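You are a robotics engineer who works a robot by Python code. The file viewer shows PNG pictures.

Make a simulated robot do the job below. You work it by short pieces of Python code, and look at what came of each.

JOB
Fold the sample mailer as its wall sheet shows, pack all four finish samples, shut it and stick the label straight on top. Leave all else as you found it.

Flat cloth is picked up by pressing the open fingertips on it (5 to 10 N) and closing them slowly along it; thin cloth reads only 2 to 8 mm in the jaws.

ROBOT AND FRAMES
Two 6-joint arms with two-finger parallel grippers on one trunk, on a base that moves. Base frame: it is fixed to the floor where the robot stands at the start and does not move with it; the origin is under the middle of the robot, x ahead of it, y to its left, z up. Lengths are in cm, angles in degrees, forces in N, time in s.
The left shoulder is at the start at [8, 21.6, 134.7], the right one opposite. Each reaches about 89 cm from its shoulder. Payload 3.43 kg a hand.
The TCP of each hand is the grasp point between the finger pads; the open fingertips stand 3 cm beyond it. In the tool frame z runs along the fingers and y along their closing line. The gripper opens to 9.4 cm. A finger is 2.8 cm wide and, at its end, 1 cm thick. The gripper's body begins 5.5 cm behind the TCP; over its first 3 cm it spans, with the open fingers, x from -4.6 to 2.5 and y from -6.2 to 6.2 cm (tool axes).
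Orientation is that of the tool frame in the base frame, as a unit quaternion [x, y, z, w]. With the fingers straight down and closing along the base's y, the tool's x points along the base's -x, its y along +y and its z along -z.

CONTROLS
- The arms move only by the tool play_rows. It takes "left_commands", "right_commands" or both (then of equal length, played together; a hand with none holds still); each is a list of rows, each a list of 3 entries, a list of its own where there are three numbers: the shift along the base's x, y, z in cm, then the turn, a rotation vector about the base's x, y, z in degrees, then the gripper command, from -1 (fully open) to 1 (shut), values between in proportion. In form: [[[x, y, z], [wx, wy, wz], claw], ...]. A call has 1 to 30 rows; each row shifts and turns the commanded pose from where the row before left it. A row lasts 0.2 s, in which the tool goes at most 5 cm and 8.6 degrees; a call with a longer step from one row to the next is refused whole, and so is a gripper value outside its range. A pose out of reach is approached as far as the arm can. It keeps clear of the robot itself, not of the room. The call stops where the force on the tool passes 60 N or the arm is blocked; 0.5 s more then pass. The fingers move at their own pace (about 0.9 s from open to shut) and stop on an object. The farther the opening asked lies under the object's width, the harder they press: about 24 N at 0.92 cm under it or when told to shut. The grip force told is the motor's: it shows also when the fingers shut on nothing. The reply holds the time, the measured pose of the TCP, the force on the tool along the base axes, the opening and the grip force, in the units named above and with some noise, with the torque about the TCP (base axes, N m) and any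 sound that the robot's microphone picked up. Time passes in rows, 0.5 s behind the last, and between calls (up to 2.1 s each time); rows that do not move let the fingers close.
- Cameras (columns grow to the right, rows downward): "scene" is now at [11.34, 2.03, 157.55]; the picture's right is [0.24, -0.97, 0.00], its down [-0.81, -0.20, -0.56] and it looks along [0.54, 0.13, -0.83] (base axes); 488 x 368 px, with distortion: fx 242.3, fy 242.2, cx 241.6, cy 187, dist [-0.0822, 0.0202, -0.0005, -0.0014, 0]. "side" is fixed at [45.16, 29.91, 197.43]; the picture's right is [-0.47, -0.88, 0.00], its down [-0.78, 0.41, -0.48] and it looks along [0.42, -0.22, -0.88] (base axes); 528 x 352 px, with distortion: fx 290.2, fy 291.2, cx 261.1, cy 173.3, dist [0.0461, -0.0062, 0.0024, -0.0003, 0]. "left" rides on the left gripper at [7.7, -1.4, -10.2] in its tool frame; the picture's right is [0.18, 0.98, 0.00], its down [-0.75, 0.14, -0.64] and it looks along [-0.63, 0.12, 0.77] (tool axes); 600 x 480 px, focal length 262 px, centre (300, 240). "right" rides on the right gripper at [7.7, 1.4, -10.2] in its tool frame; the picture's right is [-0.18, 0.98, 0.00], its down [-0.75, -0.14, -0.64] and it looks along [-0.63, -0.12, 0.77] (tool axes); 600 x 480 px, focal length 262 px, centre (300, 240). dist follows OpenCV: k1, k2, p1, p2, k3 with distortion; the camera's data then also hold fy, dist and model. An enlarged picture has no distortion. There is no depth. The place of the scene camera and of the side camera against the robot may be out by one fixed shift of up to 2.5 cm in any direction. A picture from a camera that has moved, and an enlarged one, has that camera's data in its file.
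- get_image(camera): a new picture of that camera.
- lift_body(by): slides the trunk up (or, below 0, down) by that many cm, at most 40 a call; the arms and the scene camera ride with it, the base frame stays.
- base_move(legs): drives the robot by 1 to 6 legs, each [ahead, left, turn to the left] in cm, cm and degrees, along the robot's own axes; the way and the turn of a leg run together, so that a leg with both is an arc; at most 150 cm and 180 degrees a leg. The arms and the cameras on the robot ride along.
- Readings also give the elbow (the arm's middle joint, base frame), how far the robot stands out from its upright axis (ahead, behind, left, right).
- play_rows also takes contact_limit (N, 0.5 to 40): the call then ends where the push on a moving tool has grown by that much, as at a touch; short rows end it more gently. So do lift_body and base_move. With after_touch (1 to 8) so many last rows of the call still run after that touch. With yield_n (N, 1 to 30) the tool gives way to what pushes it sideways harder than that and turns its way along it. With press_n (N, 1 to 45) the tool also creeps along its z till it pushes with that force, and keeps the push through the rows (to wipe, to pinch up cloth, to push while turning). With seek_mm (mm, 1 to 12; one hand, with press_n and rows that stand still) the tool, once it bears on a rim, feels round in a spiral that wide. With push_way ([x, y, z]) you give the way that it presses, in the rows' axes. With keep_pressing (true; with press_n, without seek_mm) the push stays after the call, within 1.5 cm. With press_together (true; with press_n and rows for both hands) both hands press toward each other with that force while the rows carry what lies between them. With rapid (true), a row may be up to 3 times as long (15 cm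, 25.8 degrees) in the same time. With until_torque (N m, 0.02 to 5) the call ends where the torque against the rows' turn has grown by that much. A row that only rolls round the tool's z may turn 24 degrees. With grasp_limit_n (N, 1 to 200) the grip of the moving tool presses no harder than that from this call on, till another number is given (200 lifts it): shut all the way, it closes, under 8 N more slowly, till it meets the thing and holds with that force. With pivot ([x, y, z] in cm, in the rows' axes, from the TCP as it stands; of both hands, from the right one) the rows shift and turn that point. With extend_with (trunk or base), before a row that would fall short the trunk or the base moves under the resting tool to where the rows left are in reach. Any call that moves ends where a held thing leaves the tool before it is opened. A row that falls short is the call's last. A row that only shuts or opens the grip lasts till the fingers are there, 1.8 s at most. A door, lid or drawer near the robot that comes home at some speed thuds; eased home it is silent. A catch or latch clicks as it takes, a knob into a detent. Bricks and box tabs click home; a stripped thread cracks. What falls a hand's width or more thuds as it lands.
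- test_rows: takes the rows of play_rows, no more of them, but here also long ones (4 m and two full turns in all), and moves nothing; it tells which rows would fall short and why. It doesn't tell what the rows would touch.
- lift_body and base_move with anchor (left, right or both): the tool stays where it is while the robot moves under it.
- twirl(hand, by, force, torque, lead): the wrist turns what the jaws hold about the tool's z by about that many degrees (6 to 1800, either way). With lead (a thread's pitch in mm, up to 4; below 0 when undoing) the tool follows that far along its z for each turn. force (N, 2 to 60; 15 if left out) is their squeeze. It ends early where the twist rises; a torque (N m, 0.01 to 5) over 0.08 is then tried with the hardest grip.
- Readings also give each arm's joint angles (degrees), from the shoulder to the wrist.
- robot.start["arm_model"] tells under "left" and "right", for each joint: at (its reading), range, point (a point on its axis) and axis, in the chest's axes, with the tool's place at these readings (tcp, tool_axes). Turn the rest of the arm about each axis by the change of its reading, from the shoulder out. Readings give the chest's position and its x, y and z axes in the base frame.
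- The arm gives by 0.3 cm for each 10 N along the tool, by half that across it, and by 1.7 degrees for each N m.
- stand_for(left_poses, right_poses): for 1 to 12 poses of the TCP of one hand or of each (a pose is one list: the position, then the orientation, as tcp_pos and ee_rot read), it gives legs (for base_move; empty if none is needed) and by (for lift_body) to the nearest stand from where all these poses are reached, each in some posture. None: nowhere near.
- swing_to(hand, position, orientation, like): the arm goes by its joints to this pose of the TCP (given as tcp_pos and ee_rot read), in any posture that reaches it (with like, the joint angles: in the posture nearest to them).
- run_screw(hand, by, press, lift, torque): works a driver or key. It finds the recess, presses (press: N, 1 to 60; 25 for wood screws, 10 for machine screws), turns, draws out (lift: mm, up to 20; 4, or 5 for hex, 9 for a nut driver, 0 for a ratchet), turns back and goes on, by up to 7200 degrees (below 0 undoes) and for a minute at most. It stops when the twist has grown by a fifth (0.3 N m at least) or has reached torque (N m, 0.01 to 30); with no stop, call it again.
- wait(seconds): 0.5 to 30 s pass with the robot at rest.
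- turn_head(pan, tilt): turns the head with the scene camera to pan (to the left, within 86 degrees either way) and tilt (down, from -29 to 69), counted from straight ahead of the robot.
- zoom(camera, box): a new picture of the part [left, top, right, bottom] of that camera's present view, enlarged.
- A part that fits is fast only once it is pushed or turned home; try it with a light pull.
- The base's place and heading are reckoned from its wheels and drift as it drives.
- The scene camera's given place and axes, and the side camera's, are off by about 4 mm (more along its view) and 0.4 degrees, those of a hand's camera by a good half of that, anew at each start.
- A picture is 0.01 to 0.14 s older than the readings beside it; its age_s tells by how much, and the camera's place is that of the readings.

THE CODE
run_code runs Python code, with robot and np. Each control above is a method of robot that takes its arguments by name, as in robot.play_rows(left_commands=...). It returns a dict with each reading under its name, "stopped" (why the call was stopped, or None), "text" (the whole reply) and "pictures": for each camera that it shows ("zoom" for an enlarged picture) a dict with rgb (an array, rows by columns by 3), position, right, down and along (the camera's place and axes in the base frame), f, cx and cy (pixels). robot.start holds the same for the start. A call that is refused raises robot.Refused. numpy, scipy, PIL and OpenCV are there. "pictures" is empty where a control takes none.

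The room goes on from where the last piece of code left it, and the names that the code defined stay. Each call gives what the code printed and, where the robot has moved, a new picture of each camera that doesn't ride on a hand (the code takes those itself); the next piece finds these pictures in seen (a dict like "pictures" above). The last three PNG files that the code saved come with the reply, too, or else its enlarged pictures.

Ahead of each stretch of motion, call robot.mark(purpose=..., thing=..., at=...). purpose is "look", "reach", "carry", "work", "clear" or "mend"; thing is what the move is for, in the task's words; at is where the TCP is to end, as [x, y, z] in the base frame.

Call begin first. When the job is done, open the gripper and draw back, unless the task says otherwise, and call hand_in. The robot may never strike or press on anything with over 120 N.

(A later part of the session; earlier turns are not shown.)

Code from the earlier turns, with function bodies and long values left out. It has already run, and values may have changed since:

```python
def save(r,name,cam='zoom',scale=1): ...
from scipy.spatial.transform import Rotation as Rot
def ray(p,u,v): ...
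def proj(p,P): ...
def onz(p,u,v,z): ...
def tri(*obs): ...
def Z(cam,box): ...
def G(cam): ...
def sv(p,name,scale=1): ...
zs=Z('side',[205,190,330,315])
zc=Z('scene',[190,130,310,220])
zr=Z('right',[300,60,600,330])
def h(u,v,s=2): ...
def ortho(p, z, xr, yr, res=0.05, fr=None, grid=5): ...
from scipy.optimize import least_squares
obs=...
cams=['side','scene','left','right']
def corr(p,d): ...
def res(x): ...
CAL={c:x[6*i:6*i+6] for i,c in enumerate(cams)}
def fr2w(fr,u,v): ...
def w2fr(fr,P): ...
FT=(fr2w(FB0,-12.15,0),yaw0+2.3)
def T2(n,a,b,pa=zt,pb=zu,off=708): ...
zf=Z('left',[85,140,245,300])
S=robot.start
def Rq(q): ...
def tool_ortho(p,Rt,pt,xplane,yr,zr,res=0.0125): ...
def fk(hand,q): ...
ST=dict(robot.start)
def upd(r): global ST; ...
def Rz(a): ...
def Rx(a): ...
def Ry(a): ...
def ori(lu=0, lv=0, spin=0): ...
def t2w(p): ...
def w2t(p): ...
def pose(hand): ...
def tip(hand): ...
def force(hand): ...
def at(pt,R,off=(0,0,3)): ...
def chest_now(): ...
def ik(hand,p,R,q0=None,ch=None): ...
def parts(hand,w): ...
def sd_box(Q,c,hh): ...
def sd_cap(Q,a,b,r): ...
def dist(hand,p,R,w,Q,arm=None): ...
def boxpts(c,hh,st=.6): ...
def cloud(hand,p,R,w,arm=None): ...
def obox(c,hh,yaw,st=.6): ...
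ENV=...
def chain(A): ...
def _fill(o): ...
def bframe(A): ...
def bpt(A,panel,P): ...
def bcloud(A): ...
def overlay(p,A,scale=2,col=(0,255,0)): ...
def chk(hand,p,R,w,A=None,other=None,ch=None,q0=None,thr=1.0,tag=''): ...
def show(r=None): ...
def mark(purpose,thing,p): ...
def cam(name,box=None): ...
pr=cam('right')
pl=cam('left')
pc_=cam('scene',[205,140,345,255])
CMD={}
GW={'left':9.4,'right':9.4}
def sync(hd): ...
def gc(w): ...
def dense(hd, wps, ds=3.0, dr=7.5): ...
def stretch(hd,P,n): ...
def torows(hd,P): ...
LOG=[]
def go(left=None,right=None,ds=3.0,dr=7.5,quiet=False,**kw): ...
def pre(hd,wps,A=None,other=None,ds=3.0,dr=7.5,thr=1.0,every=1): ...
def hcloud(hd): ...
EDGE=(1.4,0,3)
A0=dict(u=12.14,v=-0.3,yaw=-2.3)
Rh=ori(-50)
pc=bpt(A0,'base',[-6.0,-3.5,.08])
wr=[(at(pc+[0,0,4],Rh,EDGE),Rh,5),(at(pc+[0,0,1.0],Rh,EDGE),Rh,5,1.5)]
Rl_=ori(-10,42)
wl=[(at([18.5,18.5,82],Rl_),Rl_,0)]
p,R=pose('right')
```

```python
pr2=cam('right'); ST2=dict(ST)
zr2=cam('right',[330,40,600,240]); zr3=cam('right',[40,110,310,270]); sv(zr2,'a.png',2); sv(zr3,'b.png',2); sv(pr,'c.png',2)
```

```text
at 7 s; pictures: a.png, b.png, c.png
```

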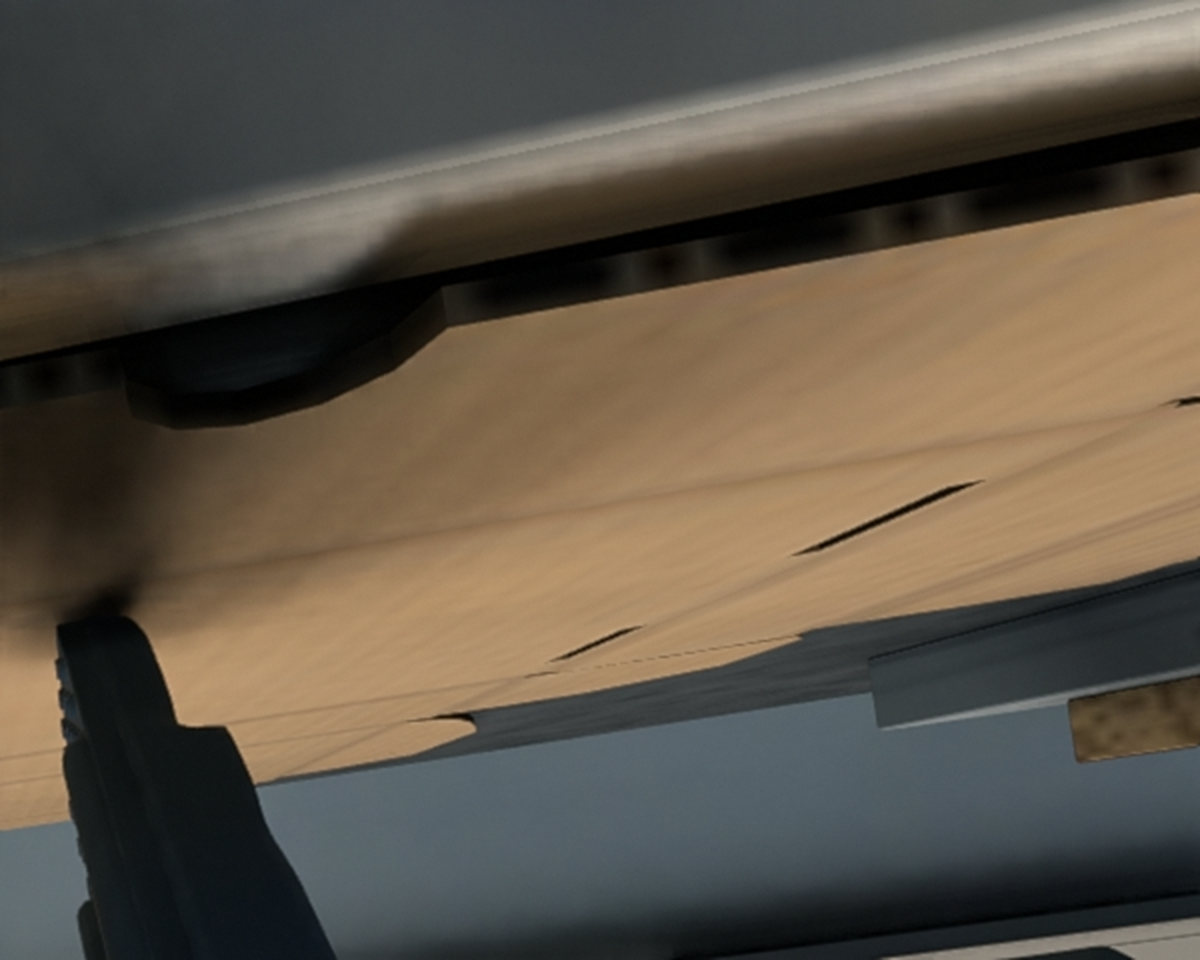

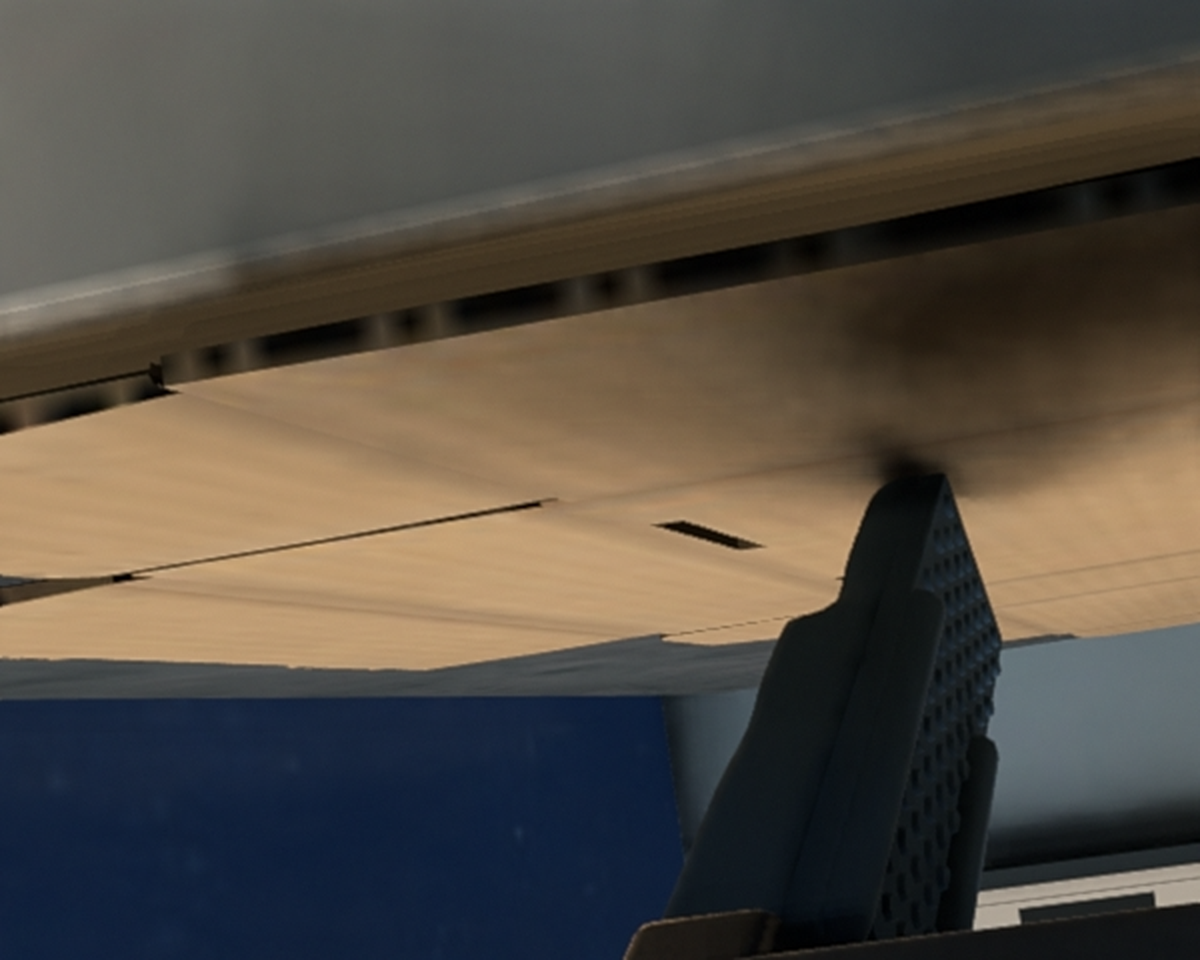

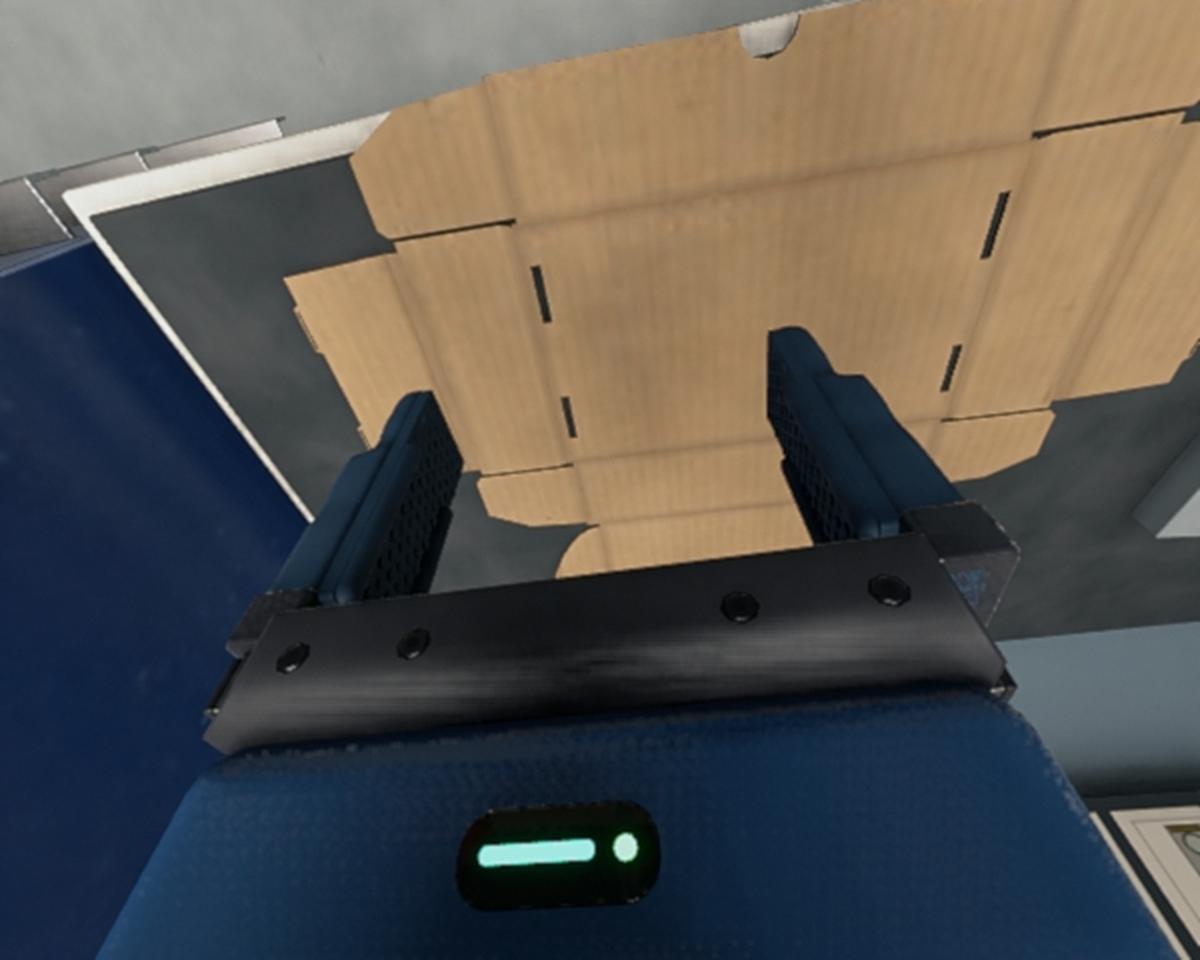

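```python
for k in obs: obs[k]=[(c,p,uv,0) for c,p,uv,*_ in obs[k]]
def add(n,c,p,u,v): obs.setdefault(n,[]).append((c,p,h(u,v),1))
add('slotLn','right',pr,996,224.5);add('slotLf','right',pr,951,368);add('slotRn','right',pr,541,294);add('slotRf','right',pr,569,417)
add('Rin_n','right',pr,285,278);add('notchR','right',pr,738,28);add('FR','right',pr,483,77);add('earFR','right',pr,350,159)
add('notchR','right',zr2,127,389);add('FR','right',zr3,163,384);add('Rin_f','right',zr3,425,669)
add('earFL','left',pl,308,317);add('Lin_n','left',pl,434,424);add('slotLn','left',pl,176,421)
for n,c,p,a,b in (('sLn_n','right',zr2,(973,482),(1005,192)),('sLn_f','right',zr2,(803,554),(986,257)),('sRn_n','right',zr3,(668,523),(536,266)),('sRn_f','right',zr3,(750,547),(547,322)),('notchL','right',zr2,(445,327),(799,14))):
    add(n,c,p,*a); add(n,'right',pr,*b)
names=list(obs)
def corrh(p,d):
    # d in the camera's own axes
    M=np.array([p['right'],p['down'],p['along']]).T; return corr(p,np.r_[M@d[:3],M@d[3:]])
def res(x):
    D={c:x[6*i:6*i+6] for i,c in enumerate(cams)}; z=x[24]; dr=x[25:28]; P=x[28:].reshape(-1,2); r=[]
    for n,pt in zip(names,P):
        for c,p,uv,st in obs[n]:
            X=np.r_[pt,z]
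            if st==1: X=Rz(dr[2])@(X-[67,15,0])+[67+dr[0],15+dr[1],0]
            if c in('left','right'):
                q=corrh(p,D[c]); dd=np.linalg.norm(X-q['position']); sg=np.hypot(0.6,0.04*p['f']/dd)
            else: q=corr(p,D[c]); sg=.6
            r+=list((proj(q,X)-uv)/sg)
    r+=list((D['side'][:3]+D['scene'][:3])/2/1.5)+list((D['side'][:3]-D['scene'][:3])/0.6)
    for c in ('side','scene'): r+=list(D[c][3:]/0.4)
    for c in ('left','right'): r+=list(D[c][:3]/[.22,.22,.35])+list(D[c][3:]/0.25)
    r+=list(dr/[.3,.3,.4])+[(z-73.92)/.08]
    return np.array(r)
x0=np.r_[np.zeros(24),73.9,0,0,0,np.concatenate([onz(obs[n][-1][1],*obs[n][-1][2],73.9)[:2] for n in names])]
s=least_squares(res,x0); x=s.x
CAL={c:x[6*i:6*i+6] for i,c in enumerate(cams)}; print(CAL,x[24:28],np.sqrt(np.mean(s.fun**2)))
PT=dict(zip(names,x[28:].reshape(-1,2))); DR=x[25:28]
PT1={k:(Rz(DR[2])@(np.r_[v,0]-[67,15,0])+[67+DR[0],15+DR[1],0])[:2] for k,v in PT.items()}
c1=np.mean([PT1[k] for k in ('slotLn','slotLf','slotRn','slotRf')],0)
dv=PT1['Lin_n']+PT1['Lin_f']-PT1['Rin_n']-PT1['Rin_f']+PT1['dfL']-PT1['dfR']; yaw1=np.degrees(np.arctan2(-dv[0],dv[1])); print(c1,yaw1,w2t(np.r_[c1,0]),yaw1-FT[1])
for k,v in PT1.items(): print(k,w2fr((c1,yaw1),v))
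```

```text
{'side': array([ 0.04,  1.46, -0.69, -0.17,  0.04, -0.16]), 'scene': array([ 0.22,  1.88, -0.22,  0.17,  0.04, -0.28]), 'left': array([-0.36,  0.17,  0.01,  0.03, -0.26,  0.02]), 'right': array([ 0.27, -0.13, -0.28,  0.15, -0.35,  0.09])} [74.06 -0.09  0.62  0.18] 0.6776950138288813
[66.81 15.15] 11.219542993328515 [11.52  0.02  0.  ] -2.3033657030785744
slotLn [-3.47 10.04]
slotLf [ 3.44 10.06]
slotRn [ -3.47 -10.05]
slotRf [  3.5  -10.05]
Rin_n [ -5.97 -21.61]
Rin_f [  5.99 -21.68]
Lin_n [-5.94 21.48]
Lin_f [ 6.  21.6]
dfL [22.42 13.88]
dfR [ 22.47 -13.95]
notchR [-11.73  -1.04]
FR [-11.76 -10.34]
FL [-11.74  10.4 ]
earFL [-9.97 16.47]
earFR [-10.02 -16.45]
lidL [24.58  9.57]
lidR [24.45 -9.64]
sLn_n [-4.78 10.09]
sLn_f [-2.09 10.03]
sRn_n [ -4.79 -10.03]
sRn_f [ -2.12 -10.07]
notchL [-11.77   1.08]
at 7 s; pictures: none, as the robot has not moved
```

```python
zs2=Z('side',[265,240,335,290]); zc2=Z('scene',[260,200,325,250]); zl2=Z('left',[240,130,360,230]); ST3=dict(ST)
sv(zs2,'a.png',2); sv(zc2,'b.png',2); sv(zl2,'c.png',2)
```

```text
at 7 s; pictures: a.png, b.png, c.png
```

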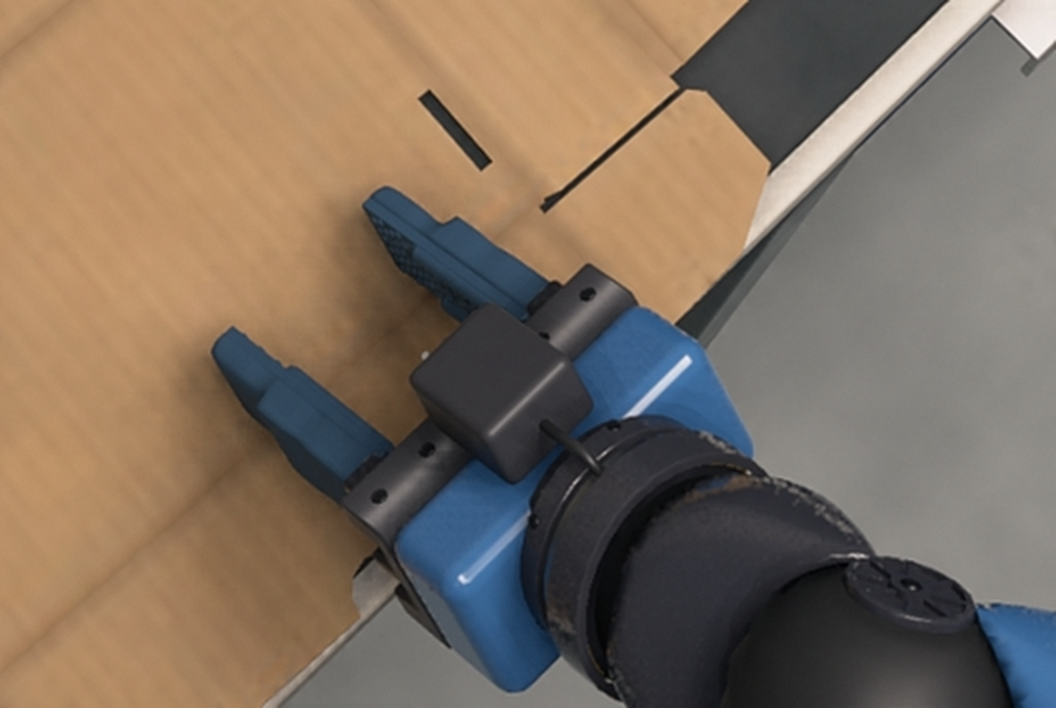

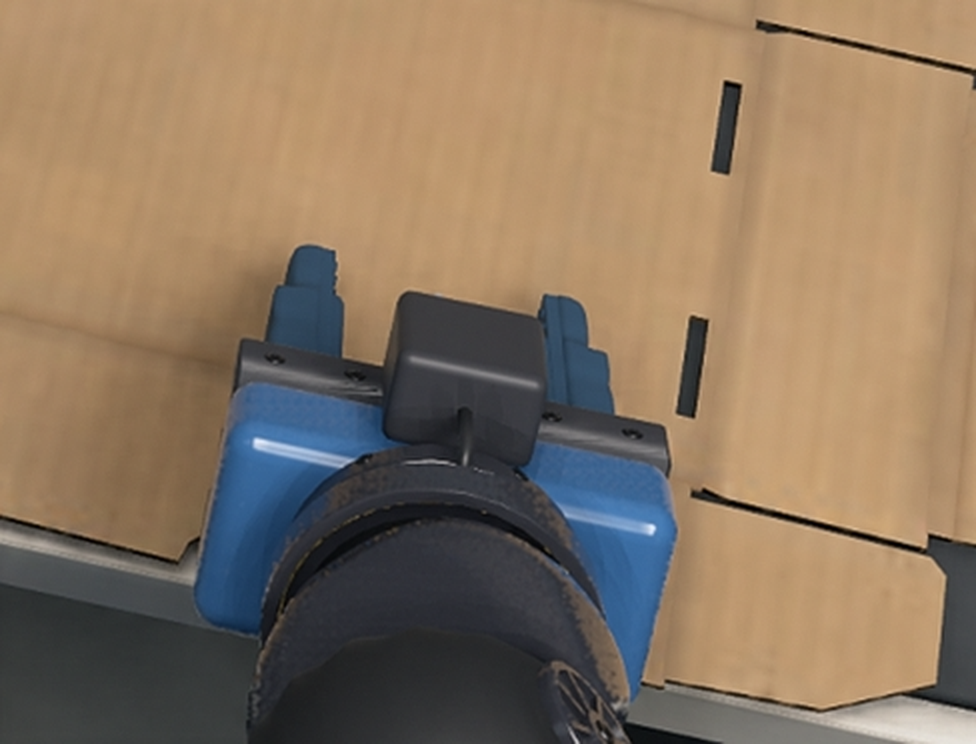

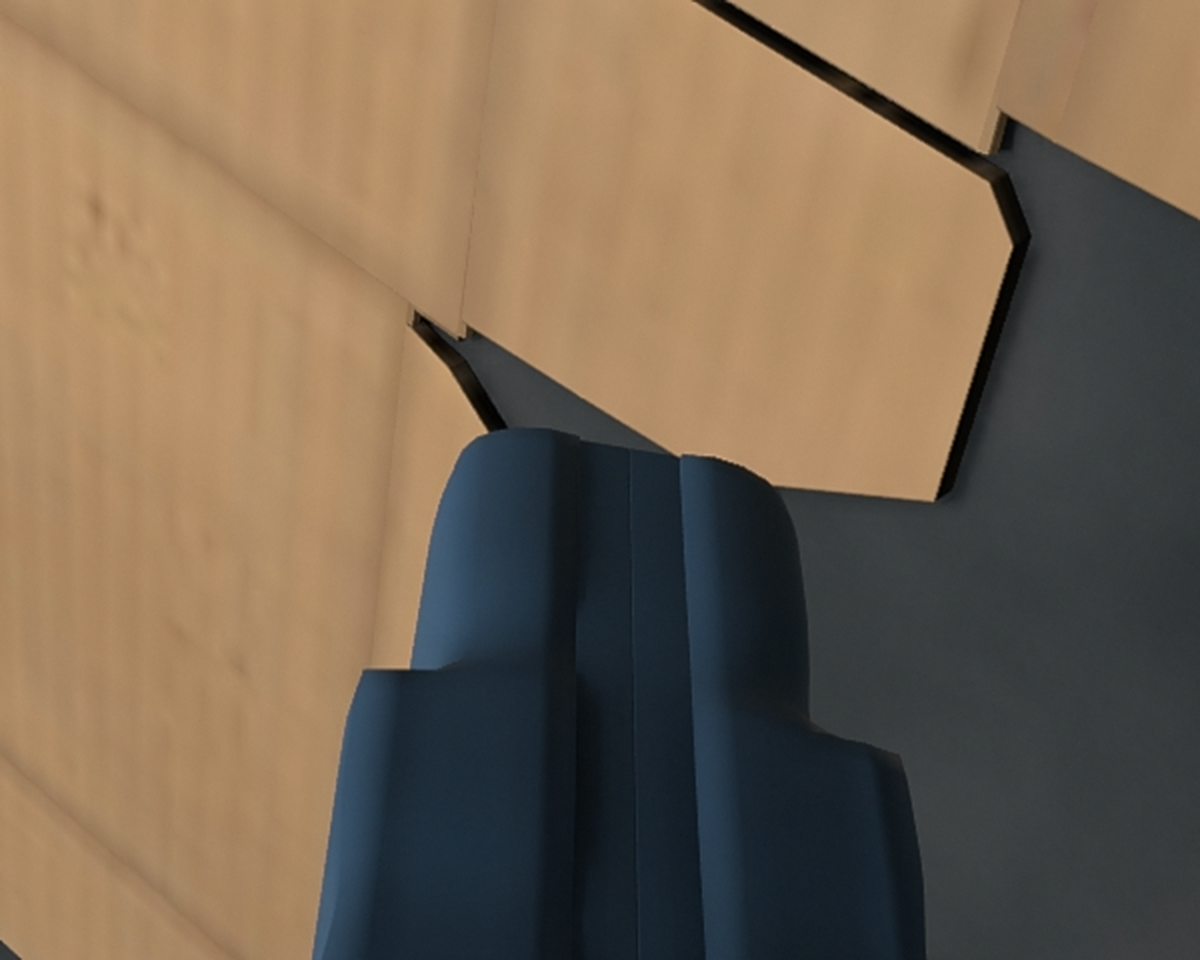

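```python
obs['slotRn']+=[('side',zs2,h(455,129),0),('scene',zc2,h(692,367),1)]; obs['slotRf']+=[('scene',zc2,h(726,127),1)]
obs['earBL']=[('side',zs,h(283,427),0),('scene',zc,h(174,299),0),('left',zl2,h(935,500),1),('right',pr,h(1038,456),1)]
obs['stripL']=[('side',zs,h(318,463),0),('left',zl2,h(1000,110),1),('right',pr,h(1053,402),1)]
names=list(obs)
def tp(S_,hd,o): return np.array(S_[hd+'_tcp_pos'])+Rq(S_[hd+'_ee_rot'])@np.array(o)
wv=4.97/2
anch=[('side',zs2,h(234,327),tp(ST3,'right',[-1.4,wv,3]),1),('side',zs2,h(363,206),tp(ST3,'right',[-1.4,-wv,3]),1),
('scene',zc2,h(335,249),tp(ST3,'right',[-1.4,wv,3]),1),('scene',zc2,h(543,296),tp(ST3,'right',[-1.4,-wv,3]),1),
('left',zl2,h(631,449),tp(ST3,'left',[1.4,0,3]),0),('left',zf,h(905,131),tp(S,'left',[1.4,-4.68,3]),0),
('right',zr2,h(56,625),tp(ST3,'right',[1.4,wv,3]),0),('right',zr3,h(945,474),tp(ST3,'right',[1.4,-wv,3]),0),('right',zr,h(432,376),tp(S,'right',[1.4,4.7,3]),0)]
for c,p,uv,X,_ in anch: print(c,(proj(p,X)-uv)*np.linalg.norm(X-p['position'])/p['f'])
def res(x,pr_=False):
    D={c:x[6*i:6*i+6] for i,c in enumerate(cams)}; z=x[24]; dr=x[25:28]; fs=dict(zip(cams,x[28:32])); P=x[32:].reshape(-1,2); r=[]
    def cc(c,p):
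        q=corrh(p,D[c]) if c in('left','right') else corr(p,D[c]); q['f']=p['f']*(1+fs[c]/100); return q
    for n,pt in zip(names,P):
        for c,p,uv,st in obs[n]:
            X=np.r_[pt,z]
            if st==1: X=Rz(dr[2])@(X-[67,15,0])+[67+dr[0],15+dr[1],0]
            q=cc(c,p); dd=np.linalg.norm(X-q['position']); sg=np.hypot(0.6,(0.06 if c in('left','right') else .02)*p['f']/dd)
            r+=list((proj(q,X)-uv)/sg)
    for c,p,uv,X,_ in anch:
        if c=='side': X=Rz(-dr[2])@(X-[67+dr[0],15+dr[1],0])+[67,15,0]
        q=cc(c,p); dd=np.linalg.norm(X-q['position']); e=(proj(q,X)-uv)*dd/p['f']; r+=list(e/.07)
        if pr_: print(c,e)
    r+=list((D['side'][:3]+D['scene'][:3])/2/1.5)+list((D['side'][:3]-D['scene'][:3])/0.6)
    for c in ('side','scene'): r+=list(D[c][3:]/0.4)
    for c in ('left','right'): r+=list(D[c][:3]/[.22,.22,.35])+list(D[c][3:]/0.25)
    r+=list(dr/[.3,.3,.4])+[(z-73.95)/.08]+list(x[28:32]/0.01)
    return np.array(r)
x0=np.r_[np.zeros(24),73.9,0,0,0,0,0,0,0,np.concatenate([onz(obs[n][-1][1],*obs[n][-1][2],73.9)[:2] for n in names])]
s=least_squares(res,x0); x=s.x; res(x,True)
CAL={c:x[6*i:6*i+6] for i,c in enumerate(cams)}; print(CAL,x[24:32],np.sqrt(np.mean(s.fun**2)))
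PT=dict(zip(names,x[32:].reshape(-1,2))); DR=x[25:28]
PT1={k:(Rz(DR[2])@(np.r_[v,0]-[67,15,0])+[67+DR[0],15+DR[1],0])[:2] for k,v in PT.items()}
c1=np.mean([PT1[k] for k in ('slotLn','slotLf','slotRn','slotRf')],0)
dv=PT1['Lin_n']+PT1['Lin_f']-PT1['Rin_n']-PT1['Rin_f']+PT1['dfL']-PT1['dfR']; yaw1=np.degrees(np.arctan2(-dv[0],dv[1])); print(c1,yaw1,w2t(np.r_[c1,0]),yaw1-FT[1])
for k,v in PT1.items(): print(k,w2fr((c1,yaw1),v))
```

```text
side [-1.43  0.84]
side [-1.51  0.9 ]
scene [-1.81 -0.68]
scene [-1.99 -0.8 ]
left [0.15 0.07]
left [ 0.01 -0.01]
right [-0.03 -0.42]
right [-0.   -0.46]
right [ 0.05 -0.37]
side [-0.02 -0.2 ]
side [-0.14 -0.07]
scene [0.09 0.06]
scene [-0.08 -0.08]
left [0.07 0.  ]
left [ 0.09 -0.04]
right [-0.08 -0.1 ]
right [ 0.1  -0.16]
right [-0.08 -0.03]
{'side': array([-0.4 ,  1.6 ,  1.  , -0.06, -0.08, -0.13]), 'scene': array([-0.74,  1.84,  0.61,  0.22, -0.16, -0.31]), 'left': array([ 0.16,  0.2 , -0.42,  0.14, -0.34,  0.03]), 'right': array([ 0.02, -0.21, -0.43, -0.05, -0.16,  0.1 ])} [73.97 -0.1   0.42  0.33 -0.    0.    0.    0.  ] 0.829799999136322
[66.93 15.06] 11.350481695900694 [11.62 -0.09  0.  ] -2.1724270005063957
slotLn [-3.55 10.17]
slotLf [ 3.46 10.21]
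slotRn [ -3.49 -10.18]
slotRf [  3.58 -10.19]
Rin_n [ -6.08 -21.82]
Rin_f [  6.06 -21.95]
Lin_n [-6.04 21.9 ]
Lin_f [ 6.08 21.95]
dfL [22.76 14.15]
dfR [ 22.82 -14.11]
notchR [-11.92  -1.06]
FR [-11.95 -10.45]
FL [-11.93  10.6 ]
earFL [-10.16  16.8 ]
earFR [-10.19 -16.61]
lidL [24.97  9.78]
lidR [24.84 -9.74]
sLn_n [-4.9  10.16]
sLn_f [-2.18 10.12]
sRn_n [ -4.95 -10.12]
sRn_f [ -2.25 -10.17]
notchL [-11.97   1.06]
earBL [10.19 16.79]
stripL [ 6.44 16.28]
at 7 s; pictures: none, as the robot has not moved
```

```python
FT=(fr2w(FT,-0.4,0),FT[1]); ZT=73.78; SC=0.99
for k in ENV:
    ENV[k]=ENV[k]+([0,0.4,.68] if k=='table' else [-.1,0.3,.68])
def bframe(A):
    R=Rz(A.get('yaw',0)); t=np.array([A['u'],A['v'],ZT+.09+A.get('dz',0)])
    if A.get('tilt',0):
        Q=Ry(-A['tilt']); e=np.array([0,0,ZT]); R=Q@R; t=Q@(t-e)+e
    return R*SC,t
def drift(p):
    q=dict(p); R=Rz(DR[2]); q['position']=R@(p['position']-[67,15,0])+[67+DR[0],15+DR[1],0]
    for k in ('right','down','along'): q[k]=R@p[k]
    return q
def cam(name,box=None):
    p=Z(name,box) if box is not None else G(name)
    if name=='side': return drift(corr(p,CAL['side']))
    if name=='scene': return corr(p,CAL['scene'])
    return corrh(p,CAL[name])
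sync('left'); sync('right')
p,R=pose('right'); e0=p+R@EDGE; print(e0)
Rh2=ori(-50,0,2.2)
e1=np.array([-1.9,e0[1]+1.0,73.45])
mark('work','sample mailer',at(e1,Rh2,EDGE))
r=go(right=[(at([e0[0],e0[1],73.72],Rh,EDGE),Rh,5,.1),(at([0,e0[1]+.8,73.72],Rh2,EDGE),Rh2,5,.8),(at([-1.6,e1[1],73.68],Rh2,EDGE),Rh2,5,.6),(at(e1,Rh2,EDGE),Rh2,5,.2)])
A1=dict(u=3.55,v=0.8,yaw=0,tilt=12)
sv(overlay(cam('side',[200,190,350,325]),A1),'a.png'); sv(overlay(cam('left'),A1),'b.png'); sv(overlay(cam('scene',[205,150,345,265]),A1),'c.png')
```

```text
[ 6.44 -3.49 73.92]
left tcp [18.41 20.73 84.12] tip [18.89 18.74 81.92] lean [-12.3  42.2] F [ 0.07 -0.12 -0.5 ] T [ 0.04 -0.02 -0.02] w 0.01 g 18.6 q [13.5, 30.8, 0.0, 60.8, 43.0, -91.1, -12.6]
right tcp [-3.47 -2.53 76.47] tip [-1.19 -2.53 74.52] lean [-49.5   0.1] F [-0.41 -0.42 -0.2 ] T [ 0.01 -0.01  0.  ] w 4.97 g 0.1 q [-46.1, -14.4, 0.0, 101.3, -41.5, -55.8, 58.5]
chest [-45.02   0.17 131.16] t 10.7
>> right joints allow a turn about the tool's z of: [110.0, -230.0]
right meas-cmd [-0.17 -0.09  0.02] [ 0.18  0.46 -0.2 ]
at 11 s; pictures: scene, side, a.png, b.png, c.png
```

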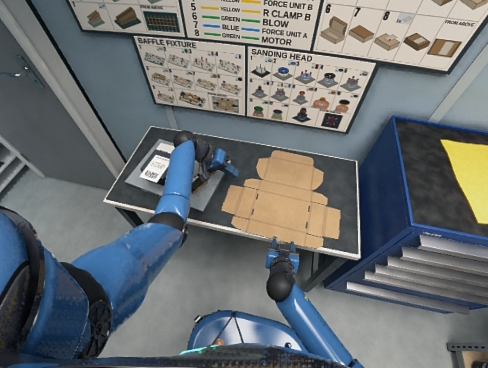

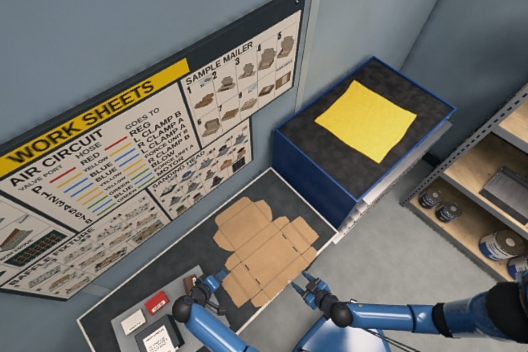

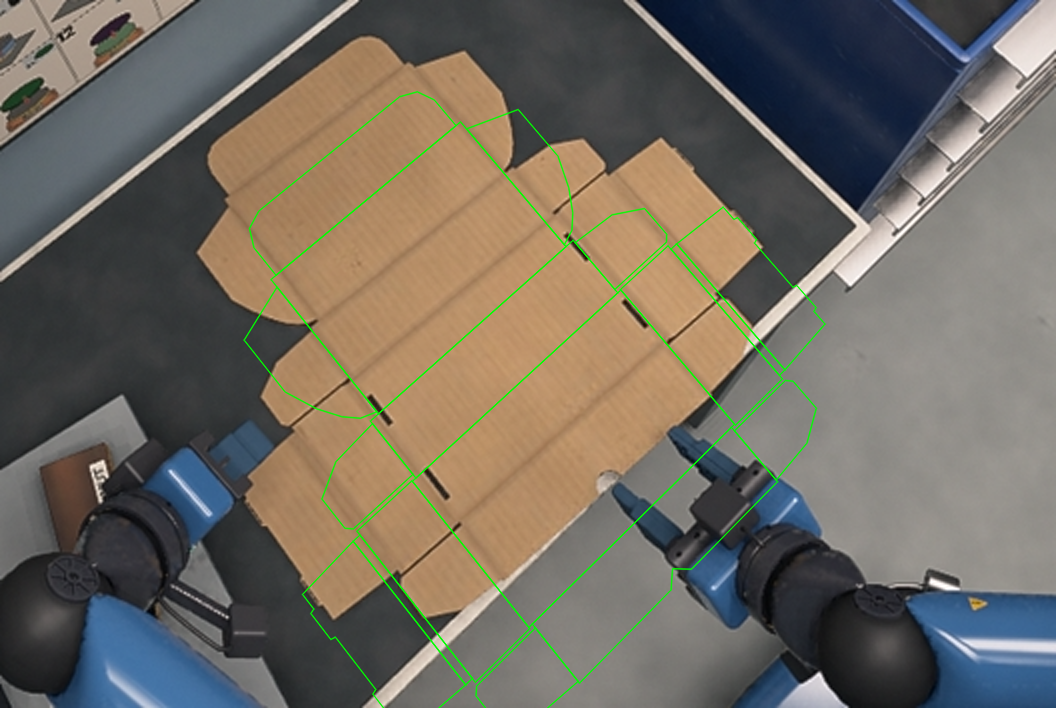

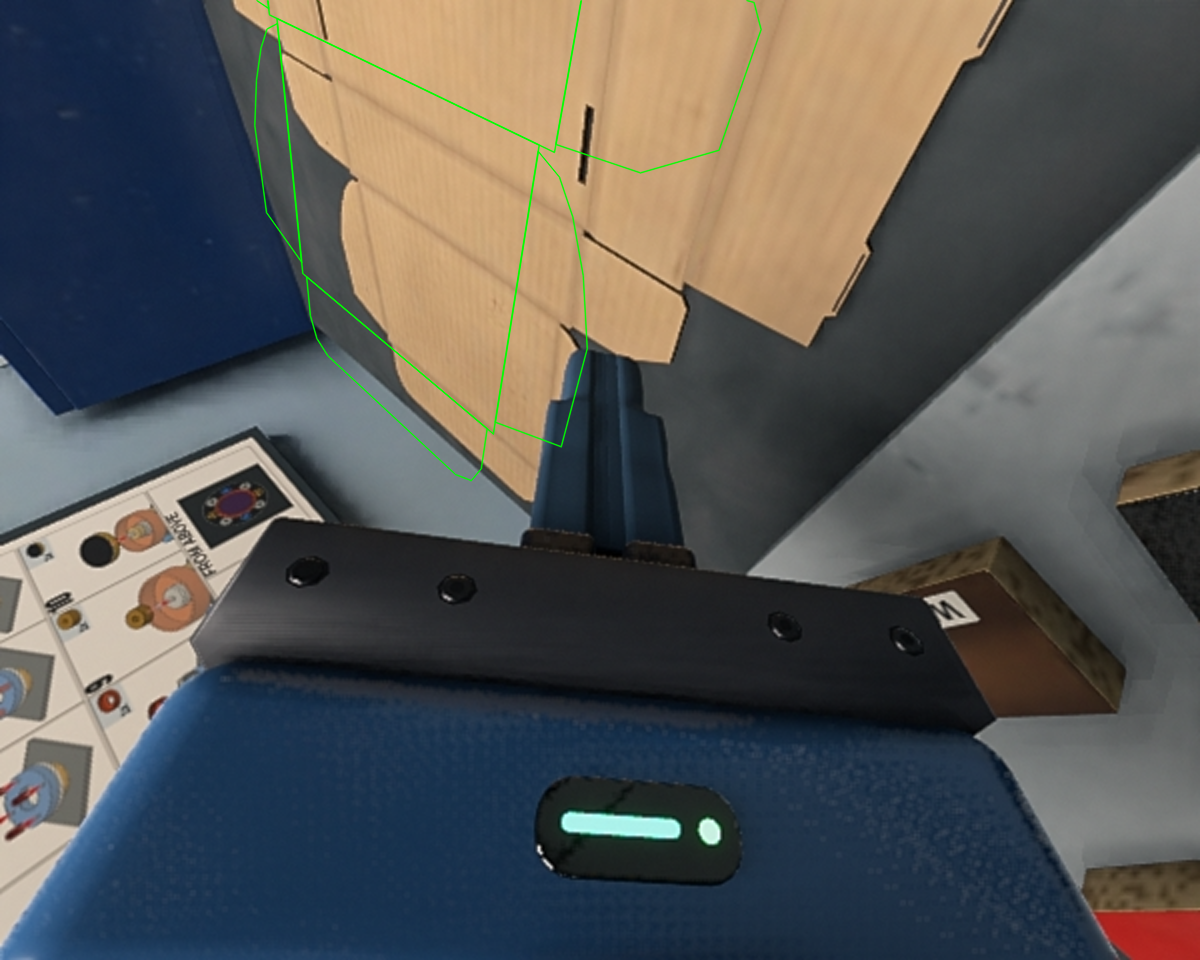

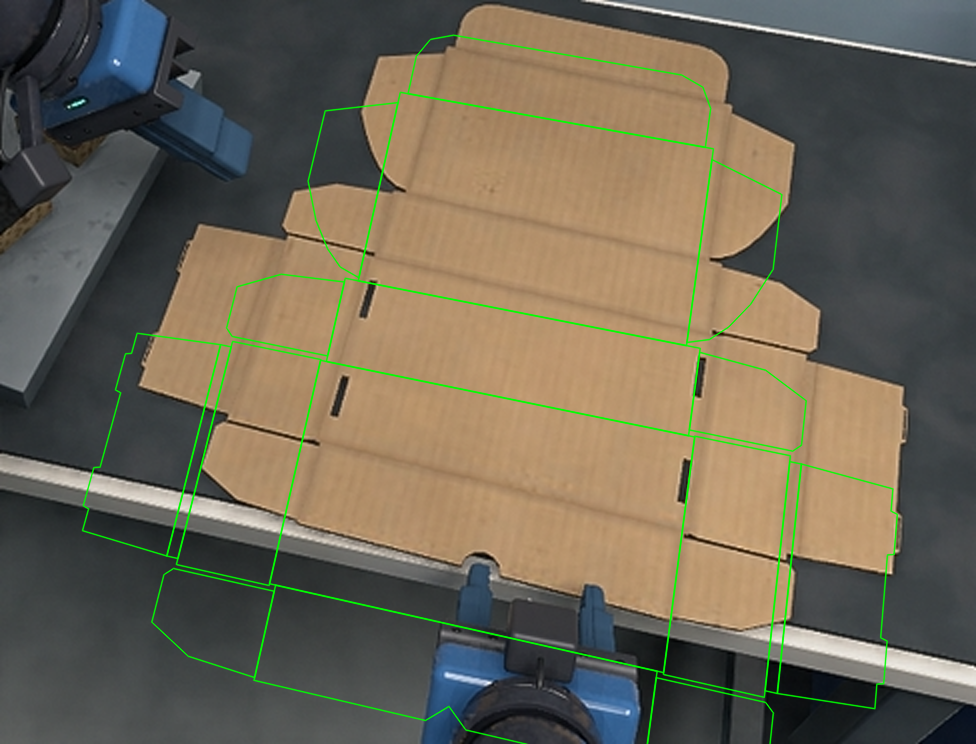

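```python
A0=dict(u=12.02,v=-0.09,yaw=-2.17)
sv(overlay(cam('side',[200,190,350,325]),A0),'a.png'); sv(overlay(cam('left'),A0),'b.png'); sv(overlay(cam('right'),A0),'c.png')
print(LOG[-2]); print(LOG[-1])
```

```text
clock: 7.2
left_tcp_pos: [68.27, 36.8, 84.12]
left_ee_rot: [-0.107, 0.924, -0.343, 0.128]
left_force: [0.1, -0.2, 0.3]
left_wrist_torque: [0.0, -0.01, 0.03]
left_width: 0.01
left_grip_force: 18.7
left_joint angles: [13.5, 30.8, 0.0, 60.8, 43.0, -91.1, -12.6]
left_elbow: [33.62, 34.51, 102.15]
right_tcp_pos: [60.93, 10.11, 76.91]
right_ee_rot: [-0.108, 0.899, 0.051, 0.422]
right_force: [-0.3, -0.5, 1.7]
right_wrist_torque: [0.0, -0.03, 0.0]
right_width: 4.97
right_grip_force: 0.0
right_joint angles: [-34.2, -5.6, 0.0, 93.7, -34.9, -48.8, 48.0]
right_elbow: [24.55, -16.92, 94.68]
right joints allow a turn about the tool's z of: [120.0, -220.0]
trunk travel left (down, up): [-64.4, 19.6]
robot x, y, heading: [11.78, 2.18, 13.7]
stands out: [67.0, 40.3, 40.2, 33.8]
chest position: [11.39, 1.98, 131.15]
chest axes: [[0.9724, 0.2335, -0.0001], [-0.2335, 0.9724, -0.0001], [0.0001, 0.0001, 1.0]]
head pan, tilt: [13.7, 56.2]
stopped in row 7 (right hand): the force on the tool changed by as much as was asked; the commanded pose now lies on the row's line, as far along as the tool got
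clock: 10.7
left_tcp_pos: [68.28, 36.8, 84.12]
left_ee_rot: [-0.107, 0.924, -0.343, 0.128]
left_force: [0.1, -0.1, -0.5]
left_wrist_torque: [0.04, -0.01, -0.02]
left_width: 0.01
left_grip_force: 18.6
left_joint angles: [13.5, 30.8, 0.0, 60.8, 43.0, -91.1, -12.6]
left_elbow: [33.62, 34.51, 102.15]
right_tcp_pos: [52.44, 9.07, 76.47]
right_ee_rot: [-0.122, 0.9, 0.042, 0.417]
right_force: [-0.3, -0.5, -0.2]
right_wrist_torque: [0.01, -0.01, 0.0]
right_width: 4.97
right_grip_force: 0.1
right_joint angles: [-46.1, -14.4, 0.0, 101.3, -41.5, -55.8, 58.5]
right_elbow: [21.48, -22.0, 95.31]
right joints allow a turn about the tool's z of: [110.0, -230.0]
trunk travel left (down, up): [-64.4, 19.6]
robot x, y, heading: [11.78, 2.18, 13.7]
stands out: [67.0, 40.3, 40.2, 33.8]
chest position: [11.41, 1.98, 131.16]
chest axes: [[0.9724, 0.2335, -0.0002], [-0.2335, 0.9724, -0.0001], [0.0002, 0.0001, 1.0]]
head pan, tilt: [13.7, 56.2]
at 11 s; pictures: a.png, b.png, c.png
```

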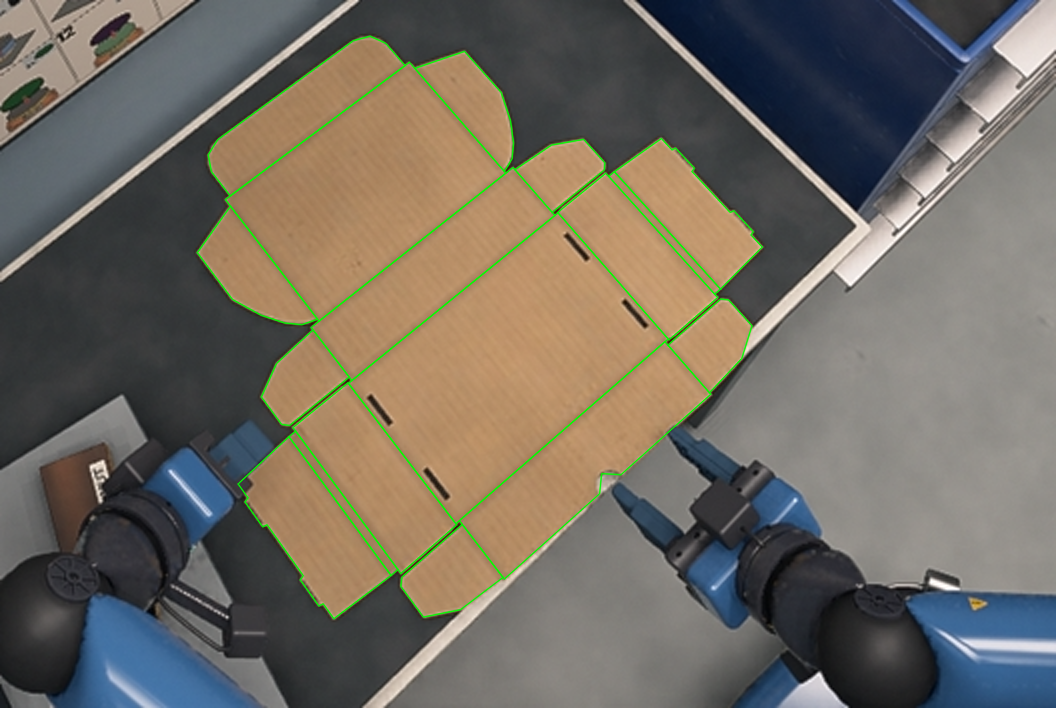

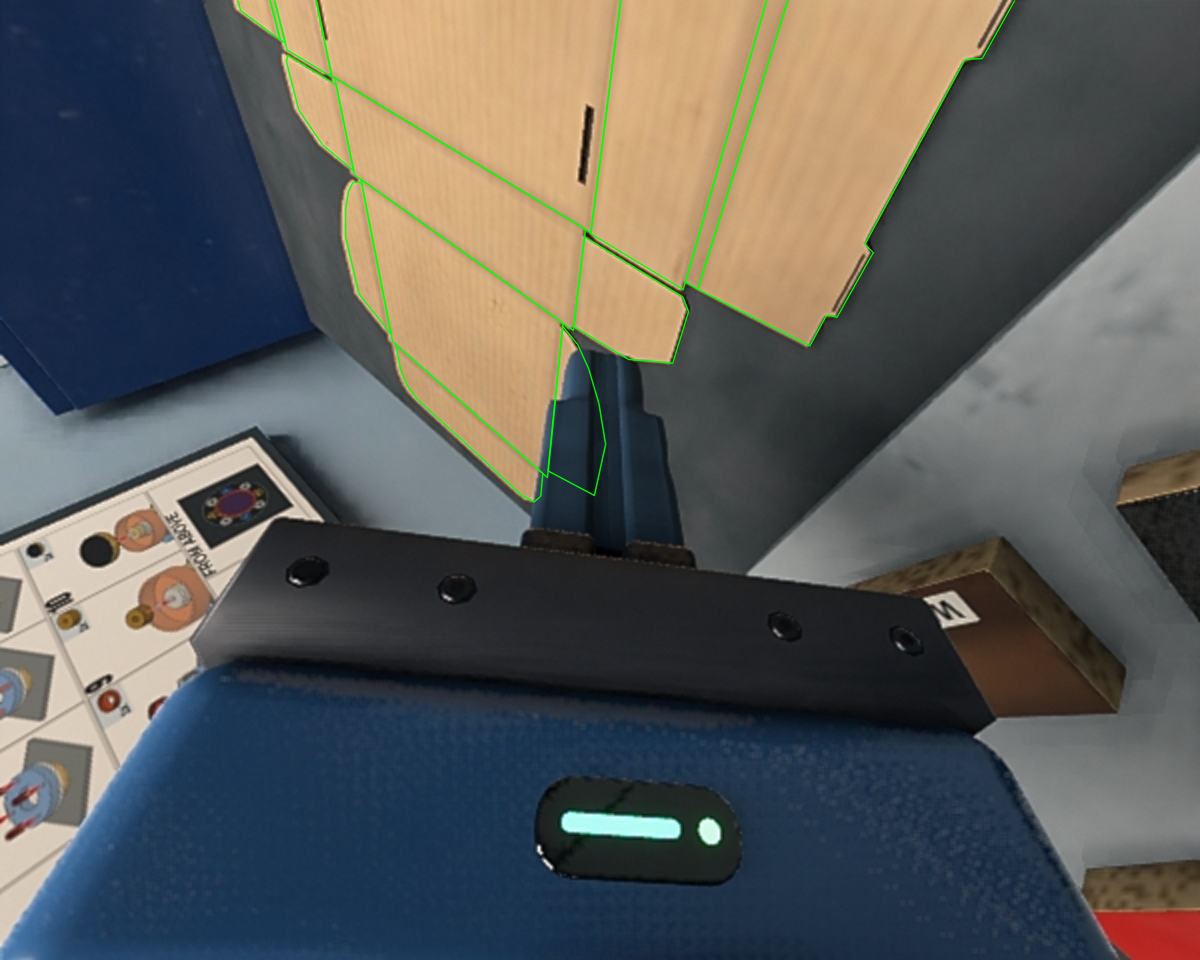

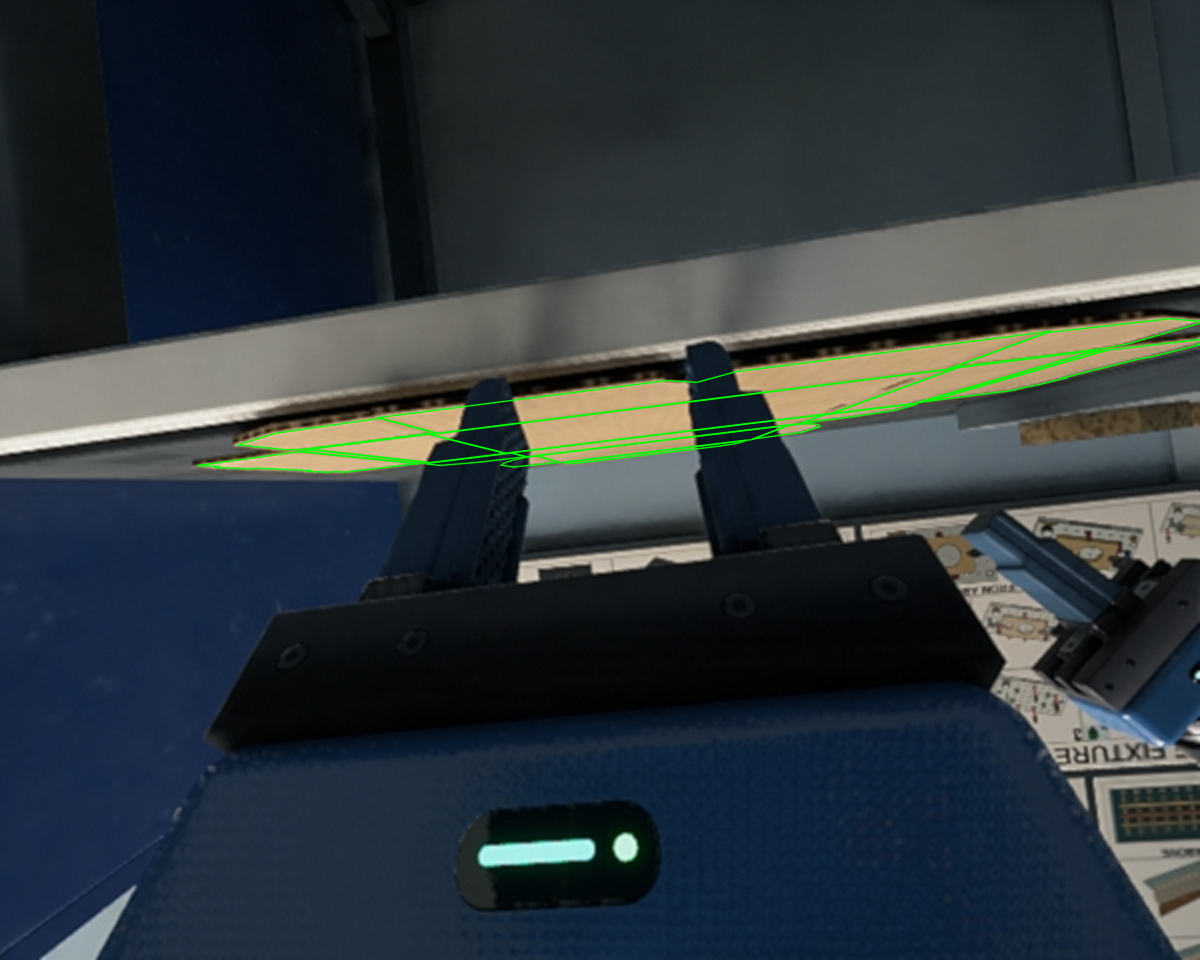

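```python
Ru=ori(-5)
eL=np.array([19.9,19.5,ZT]); eR=np.array([18.4,-19.7,ZT])
wl=[(at(eL+[0,0,3],Ru,EDGE),Ru,0),(at(eL+[0,0,.35],Ru,EDGE),Ru,0,1.0)]
Rm=ori(-40)
wr=[(at([-1,-5,77.5],Rm,EDGE),Rm,3),(at(eR+[-1,1,4],Ru,EDGE),Ru,0),(at(eR+[0,0,2],Ru,EDGE),Ru,0),(at(eR+[0,0,.35],Ru,EDGE),Ru,0,1.0)]
pre('left',wl,A0); pre('right',wr,A0)
```

```text
0 left q [ 11  31  62  36 -90 -10] err0.0 mg25 
1 left q [  9  32  62  29 -89  -8] err0.0 mg26 
2 left q [  6  32  62  22 -88  -6] err0.0 mg27 
3 left q [  3  33  60  14 -87  -3] err0.0 mg28 
4 left q [  0  35  57   7 -86  -1] err0.0 mg29 
5 left q [ -2  37  53   0 -84   2] err0.0 mg31 
6 left q [ -2  37  51   0 -83   2] err0.0 mg32 
7 left q [ -2  37  48   0 -81   2] err0.0 mg34 
8 left q [ -2  38  46   0 -79   2] err0.0 mg36 table:tipa0.4,tipb0.4 | iL:tipa1.0,tipb1.0
0 right q [-42 -14 107 -33 -61  48] err0.0 mg40 
1 right q [-37 -13 112 -25 -67  40] err0.0 mg35 
2 right q [-30 -10 111 -18 -70  32] err0.0 mg36 
3 right q [-25  -6 109 -14 -73  25] err0.0 mg38 
4 right q [-20  -2 105 -10 -77  20] err0.0 mg38 
5 right q [-16   3 101  -7 -81  16] err0.0 mg34 
6 right q [-13   8  96  -4 -84  12] err0.0 mg31 
7 right q [-10  13  90  -3 -87   9] err0.0 mg28 
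8 right q [ -7  19  83  -2 -89   7] err0.0 mg26 
9 right q [ -5  24  75  -1 -90   5] err0.0 mg25 
10 right q [ -3  31  64   0 -90   3] err0.0 mg25 
11 right q [ -2  33  57   0 -85   2] err0.0 mg30 
12 right q [ -2  34  55   0 -83   2] err0.0 mg32 
13 right q [ -2  34  53   0 -82   2] err0.0 mg33 table:tipa0.4,tipb0.4 | iR:tipa0.8,tipb0.9
at 11 s; pictures: none, as the robot has not moved
```

```python
mark('mend','sample mailer',at(eR,Ru,EDGE))
go(left=wl,right=wr,quiet=True)
def still(hd,n): return [(CMD[hd][0],CMD[hd][1],GW[hd])]*n
r=go(left=still('left',4),right=still('right',4),press_n=3,push_way=[0,0,-1])
for hd in ('left','right'):
    p,R=pose(hd); print(hd,'edge',p+R@EDGE)
sv(overlay(cam('left',[200,100,400,260]),A0),'a.png'); sv(overlay(cam('right',[200,100,400,260]),A0),'b.png')
```

```text
left tcp [20.79 19.47 76.79] tip [21.06 19.46 73.8 ] lean [-5.1  0.1] F [-0.27  0.58  0.6 ] T [-0.02 -0.04  0.  ] w 0.01 g 19.1 q [-2.3, 37.7, 0.0, 45.3, -0.1, -78.0, 2.7]
right tcp [ 19.61 -19.92  76.74] tip [ 19.85 -19.93  73.75] lean [-4.6  0.3] F [-0.29 -0.34  0.1 ] T [ 0.    0.   -0.04] w 0.0 g 18.9 q [-1.7, 34.3, 0.0, 51.2, -0.4, -80.8, 1.9]
chest [-45.06   0.16 131.13] t 15.1
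>> left joints allow a turn about the tool's z of: [170.0, -170.0]
>> right joints allow a turn about the tool's z of: [170.0, -170.0]
left meas-cmd [0. 0. 0.] [0. 0. 0.]
right meas-cmd [0. 0. 0.] [0. 0. 0.]
left edge [19.67 19.45 73.68]
right edge [ 18.46 -19.93  73.64]
at 15 s; pictures: scene, side, a.png, b.png
```

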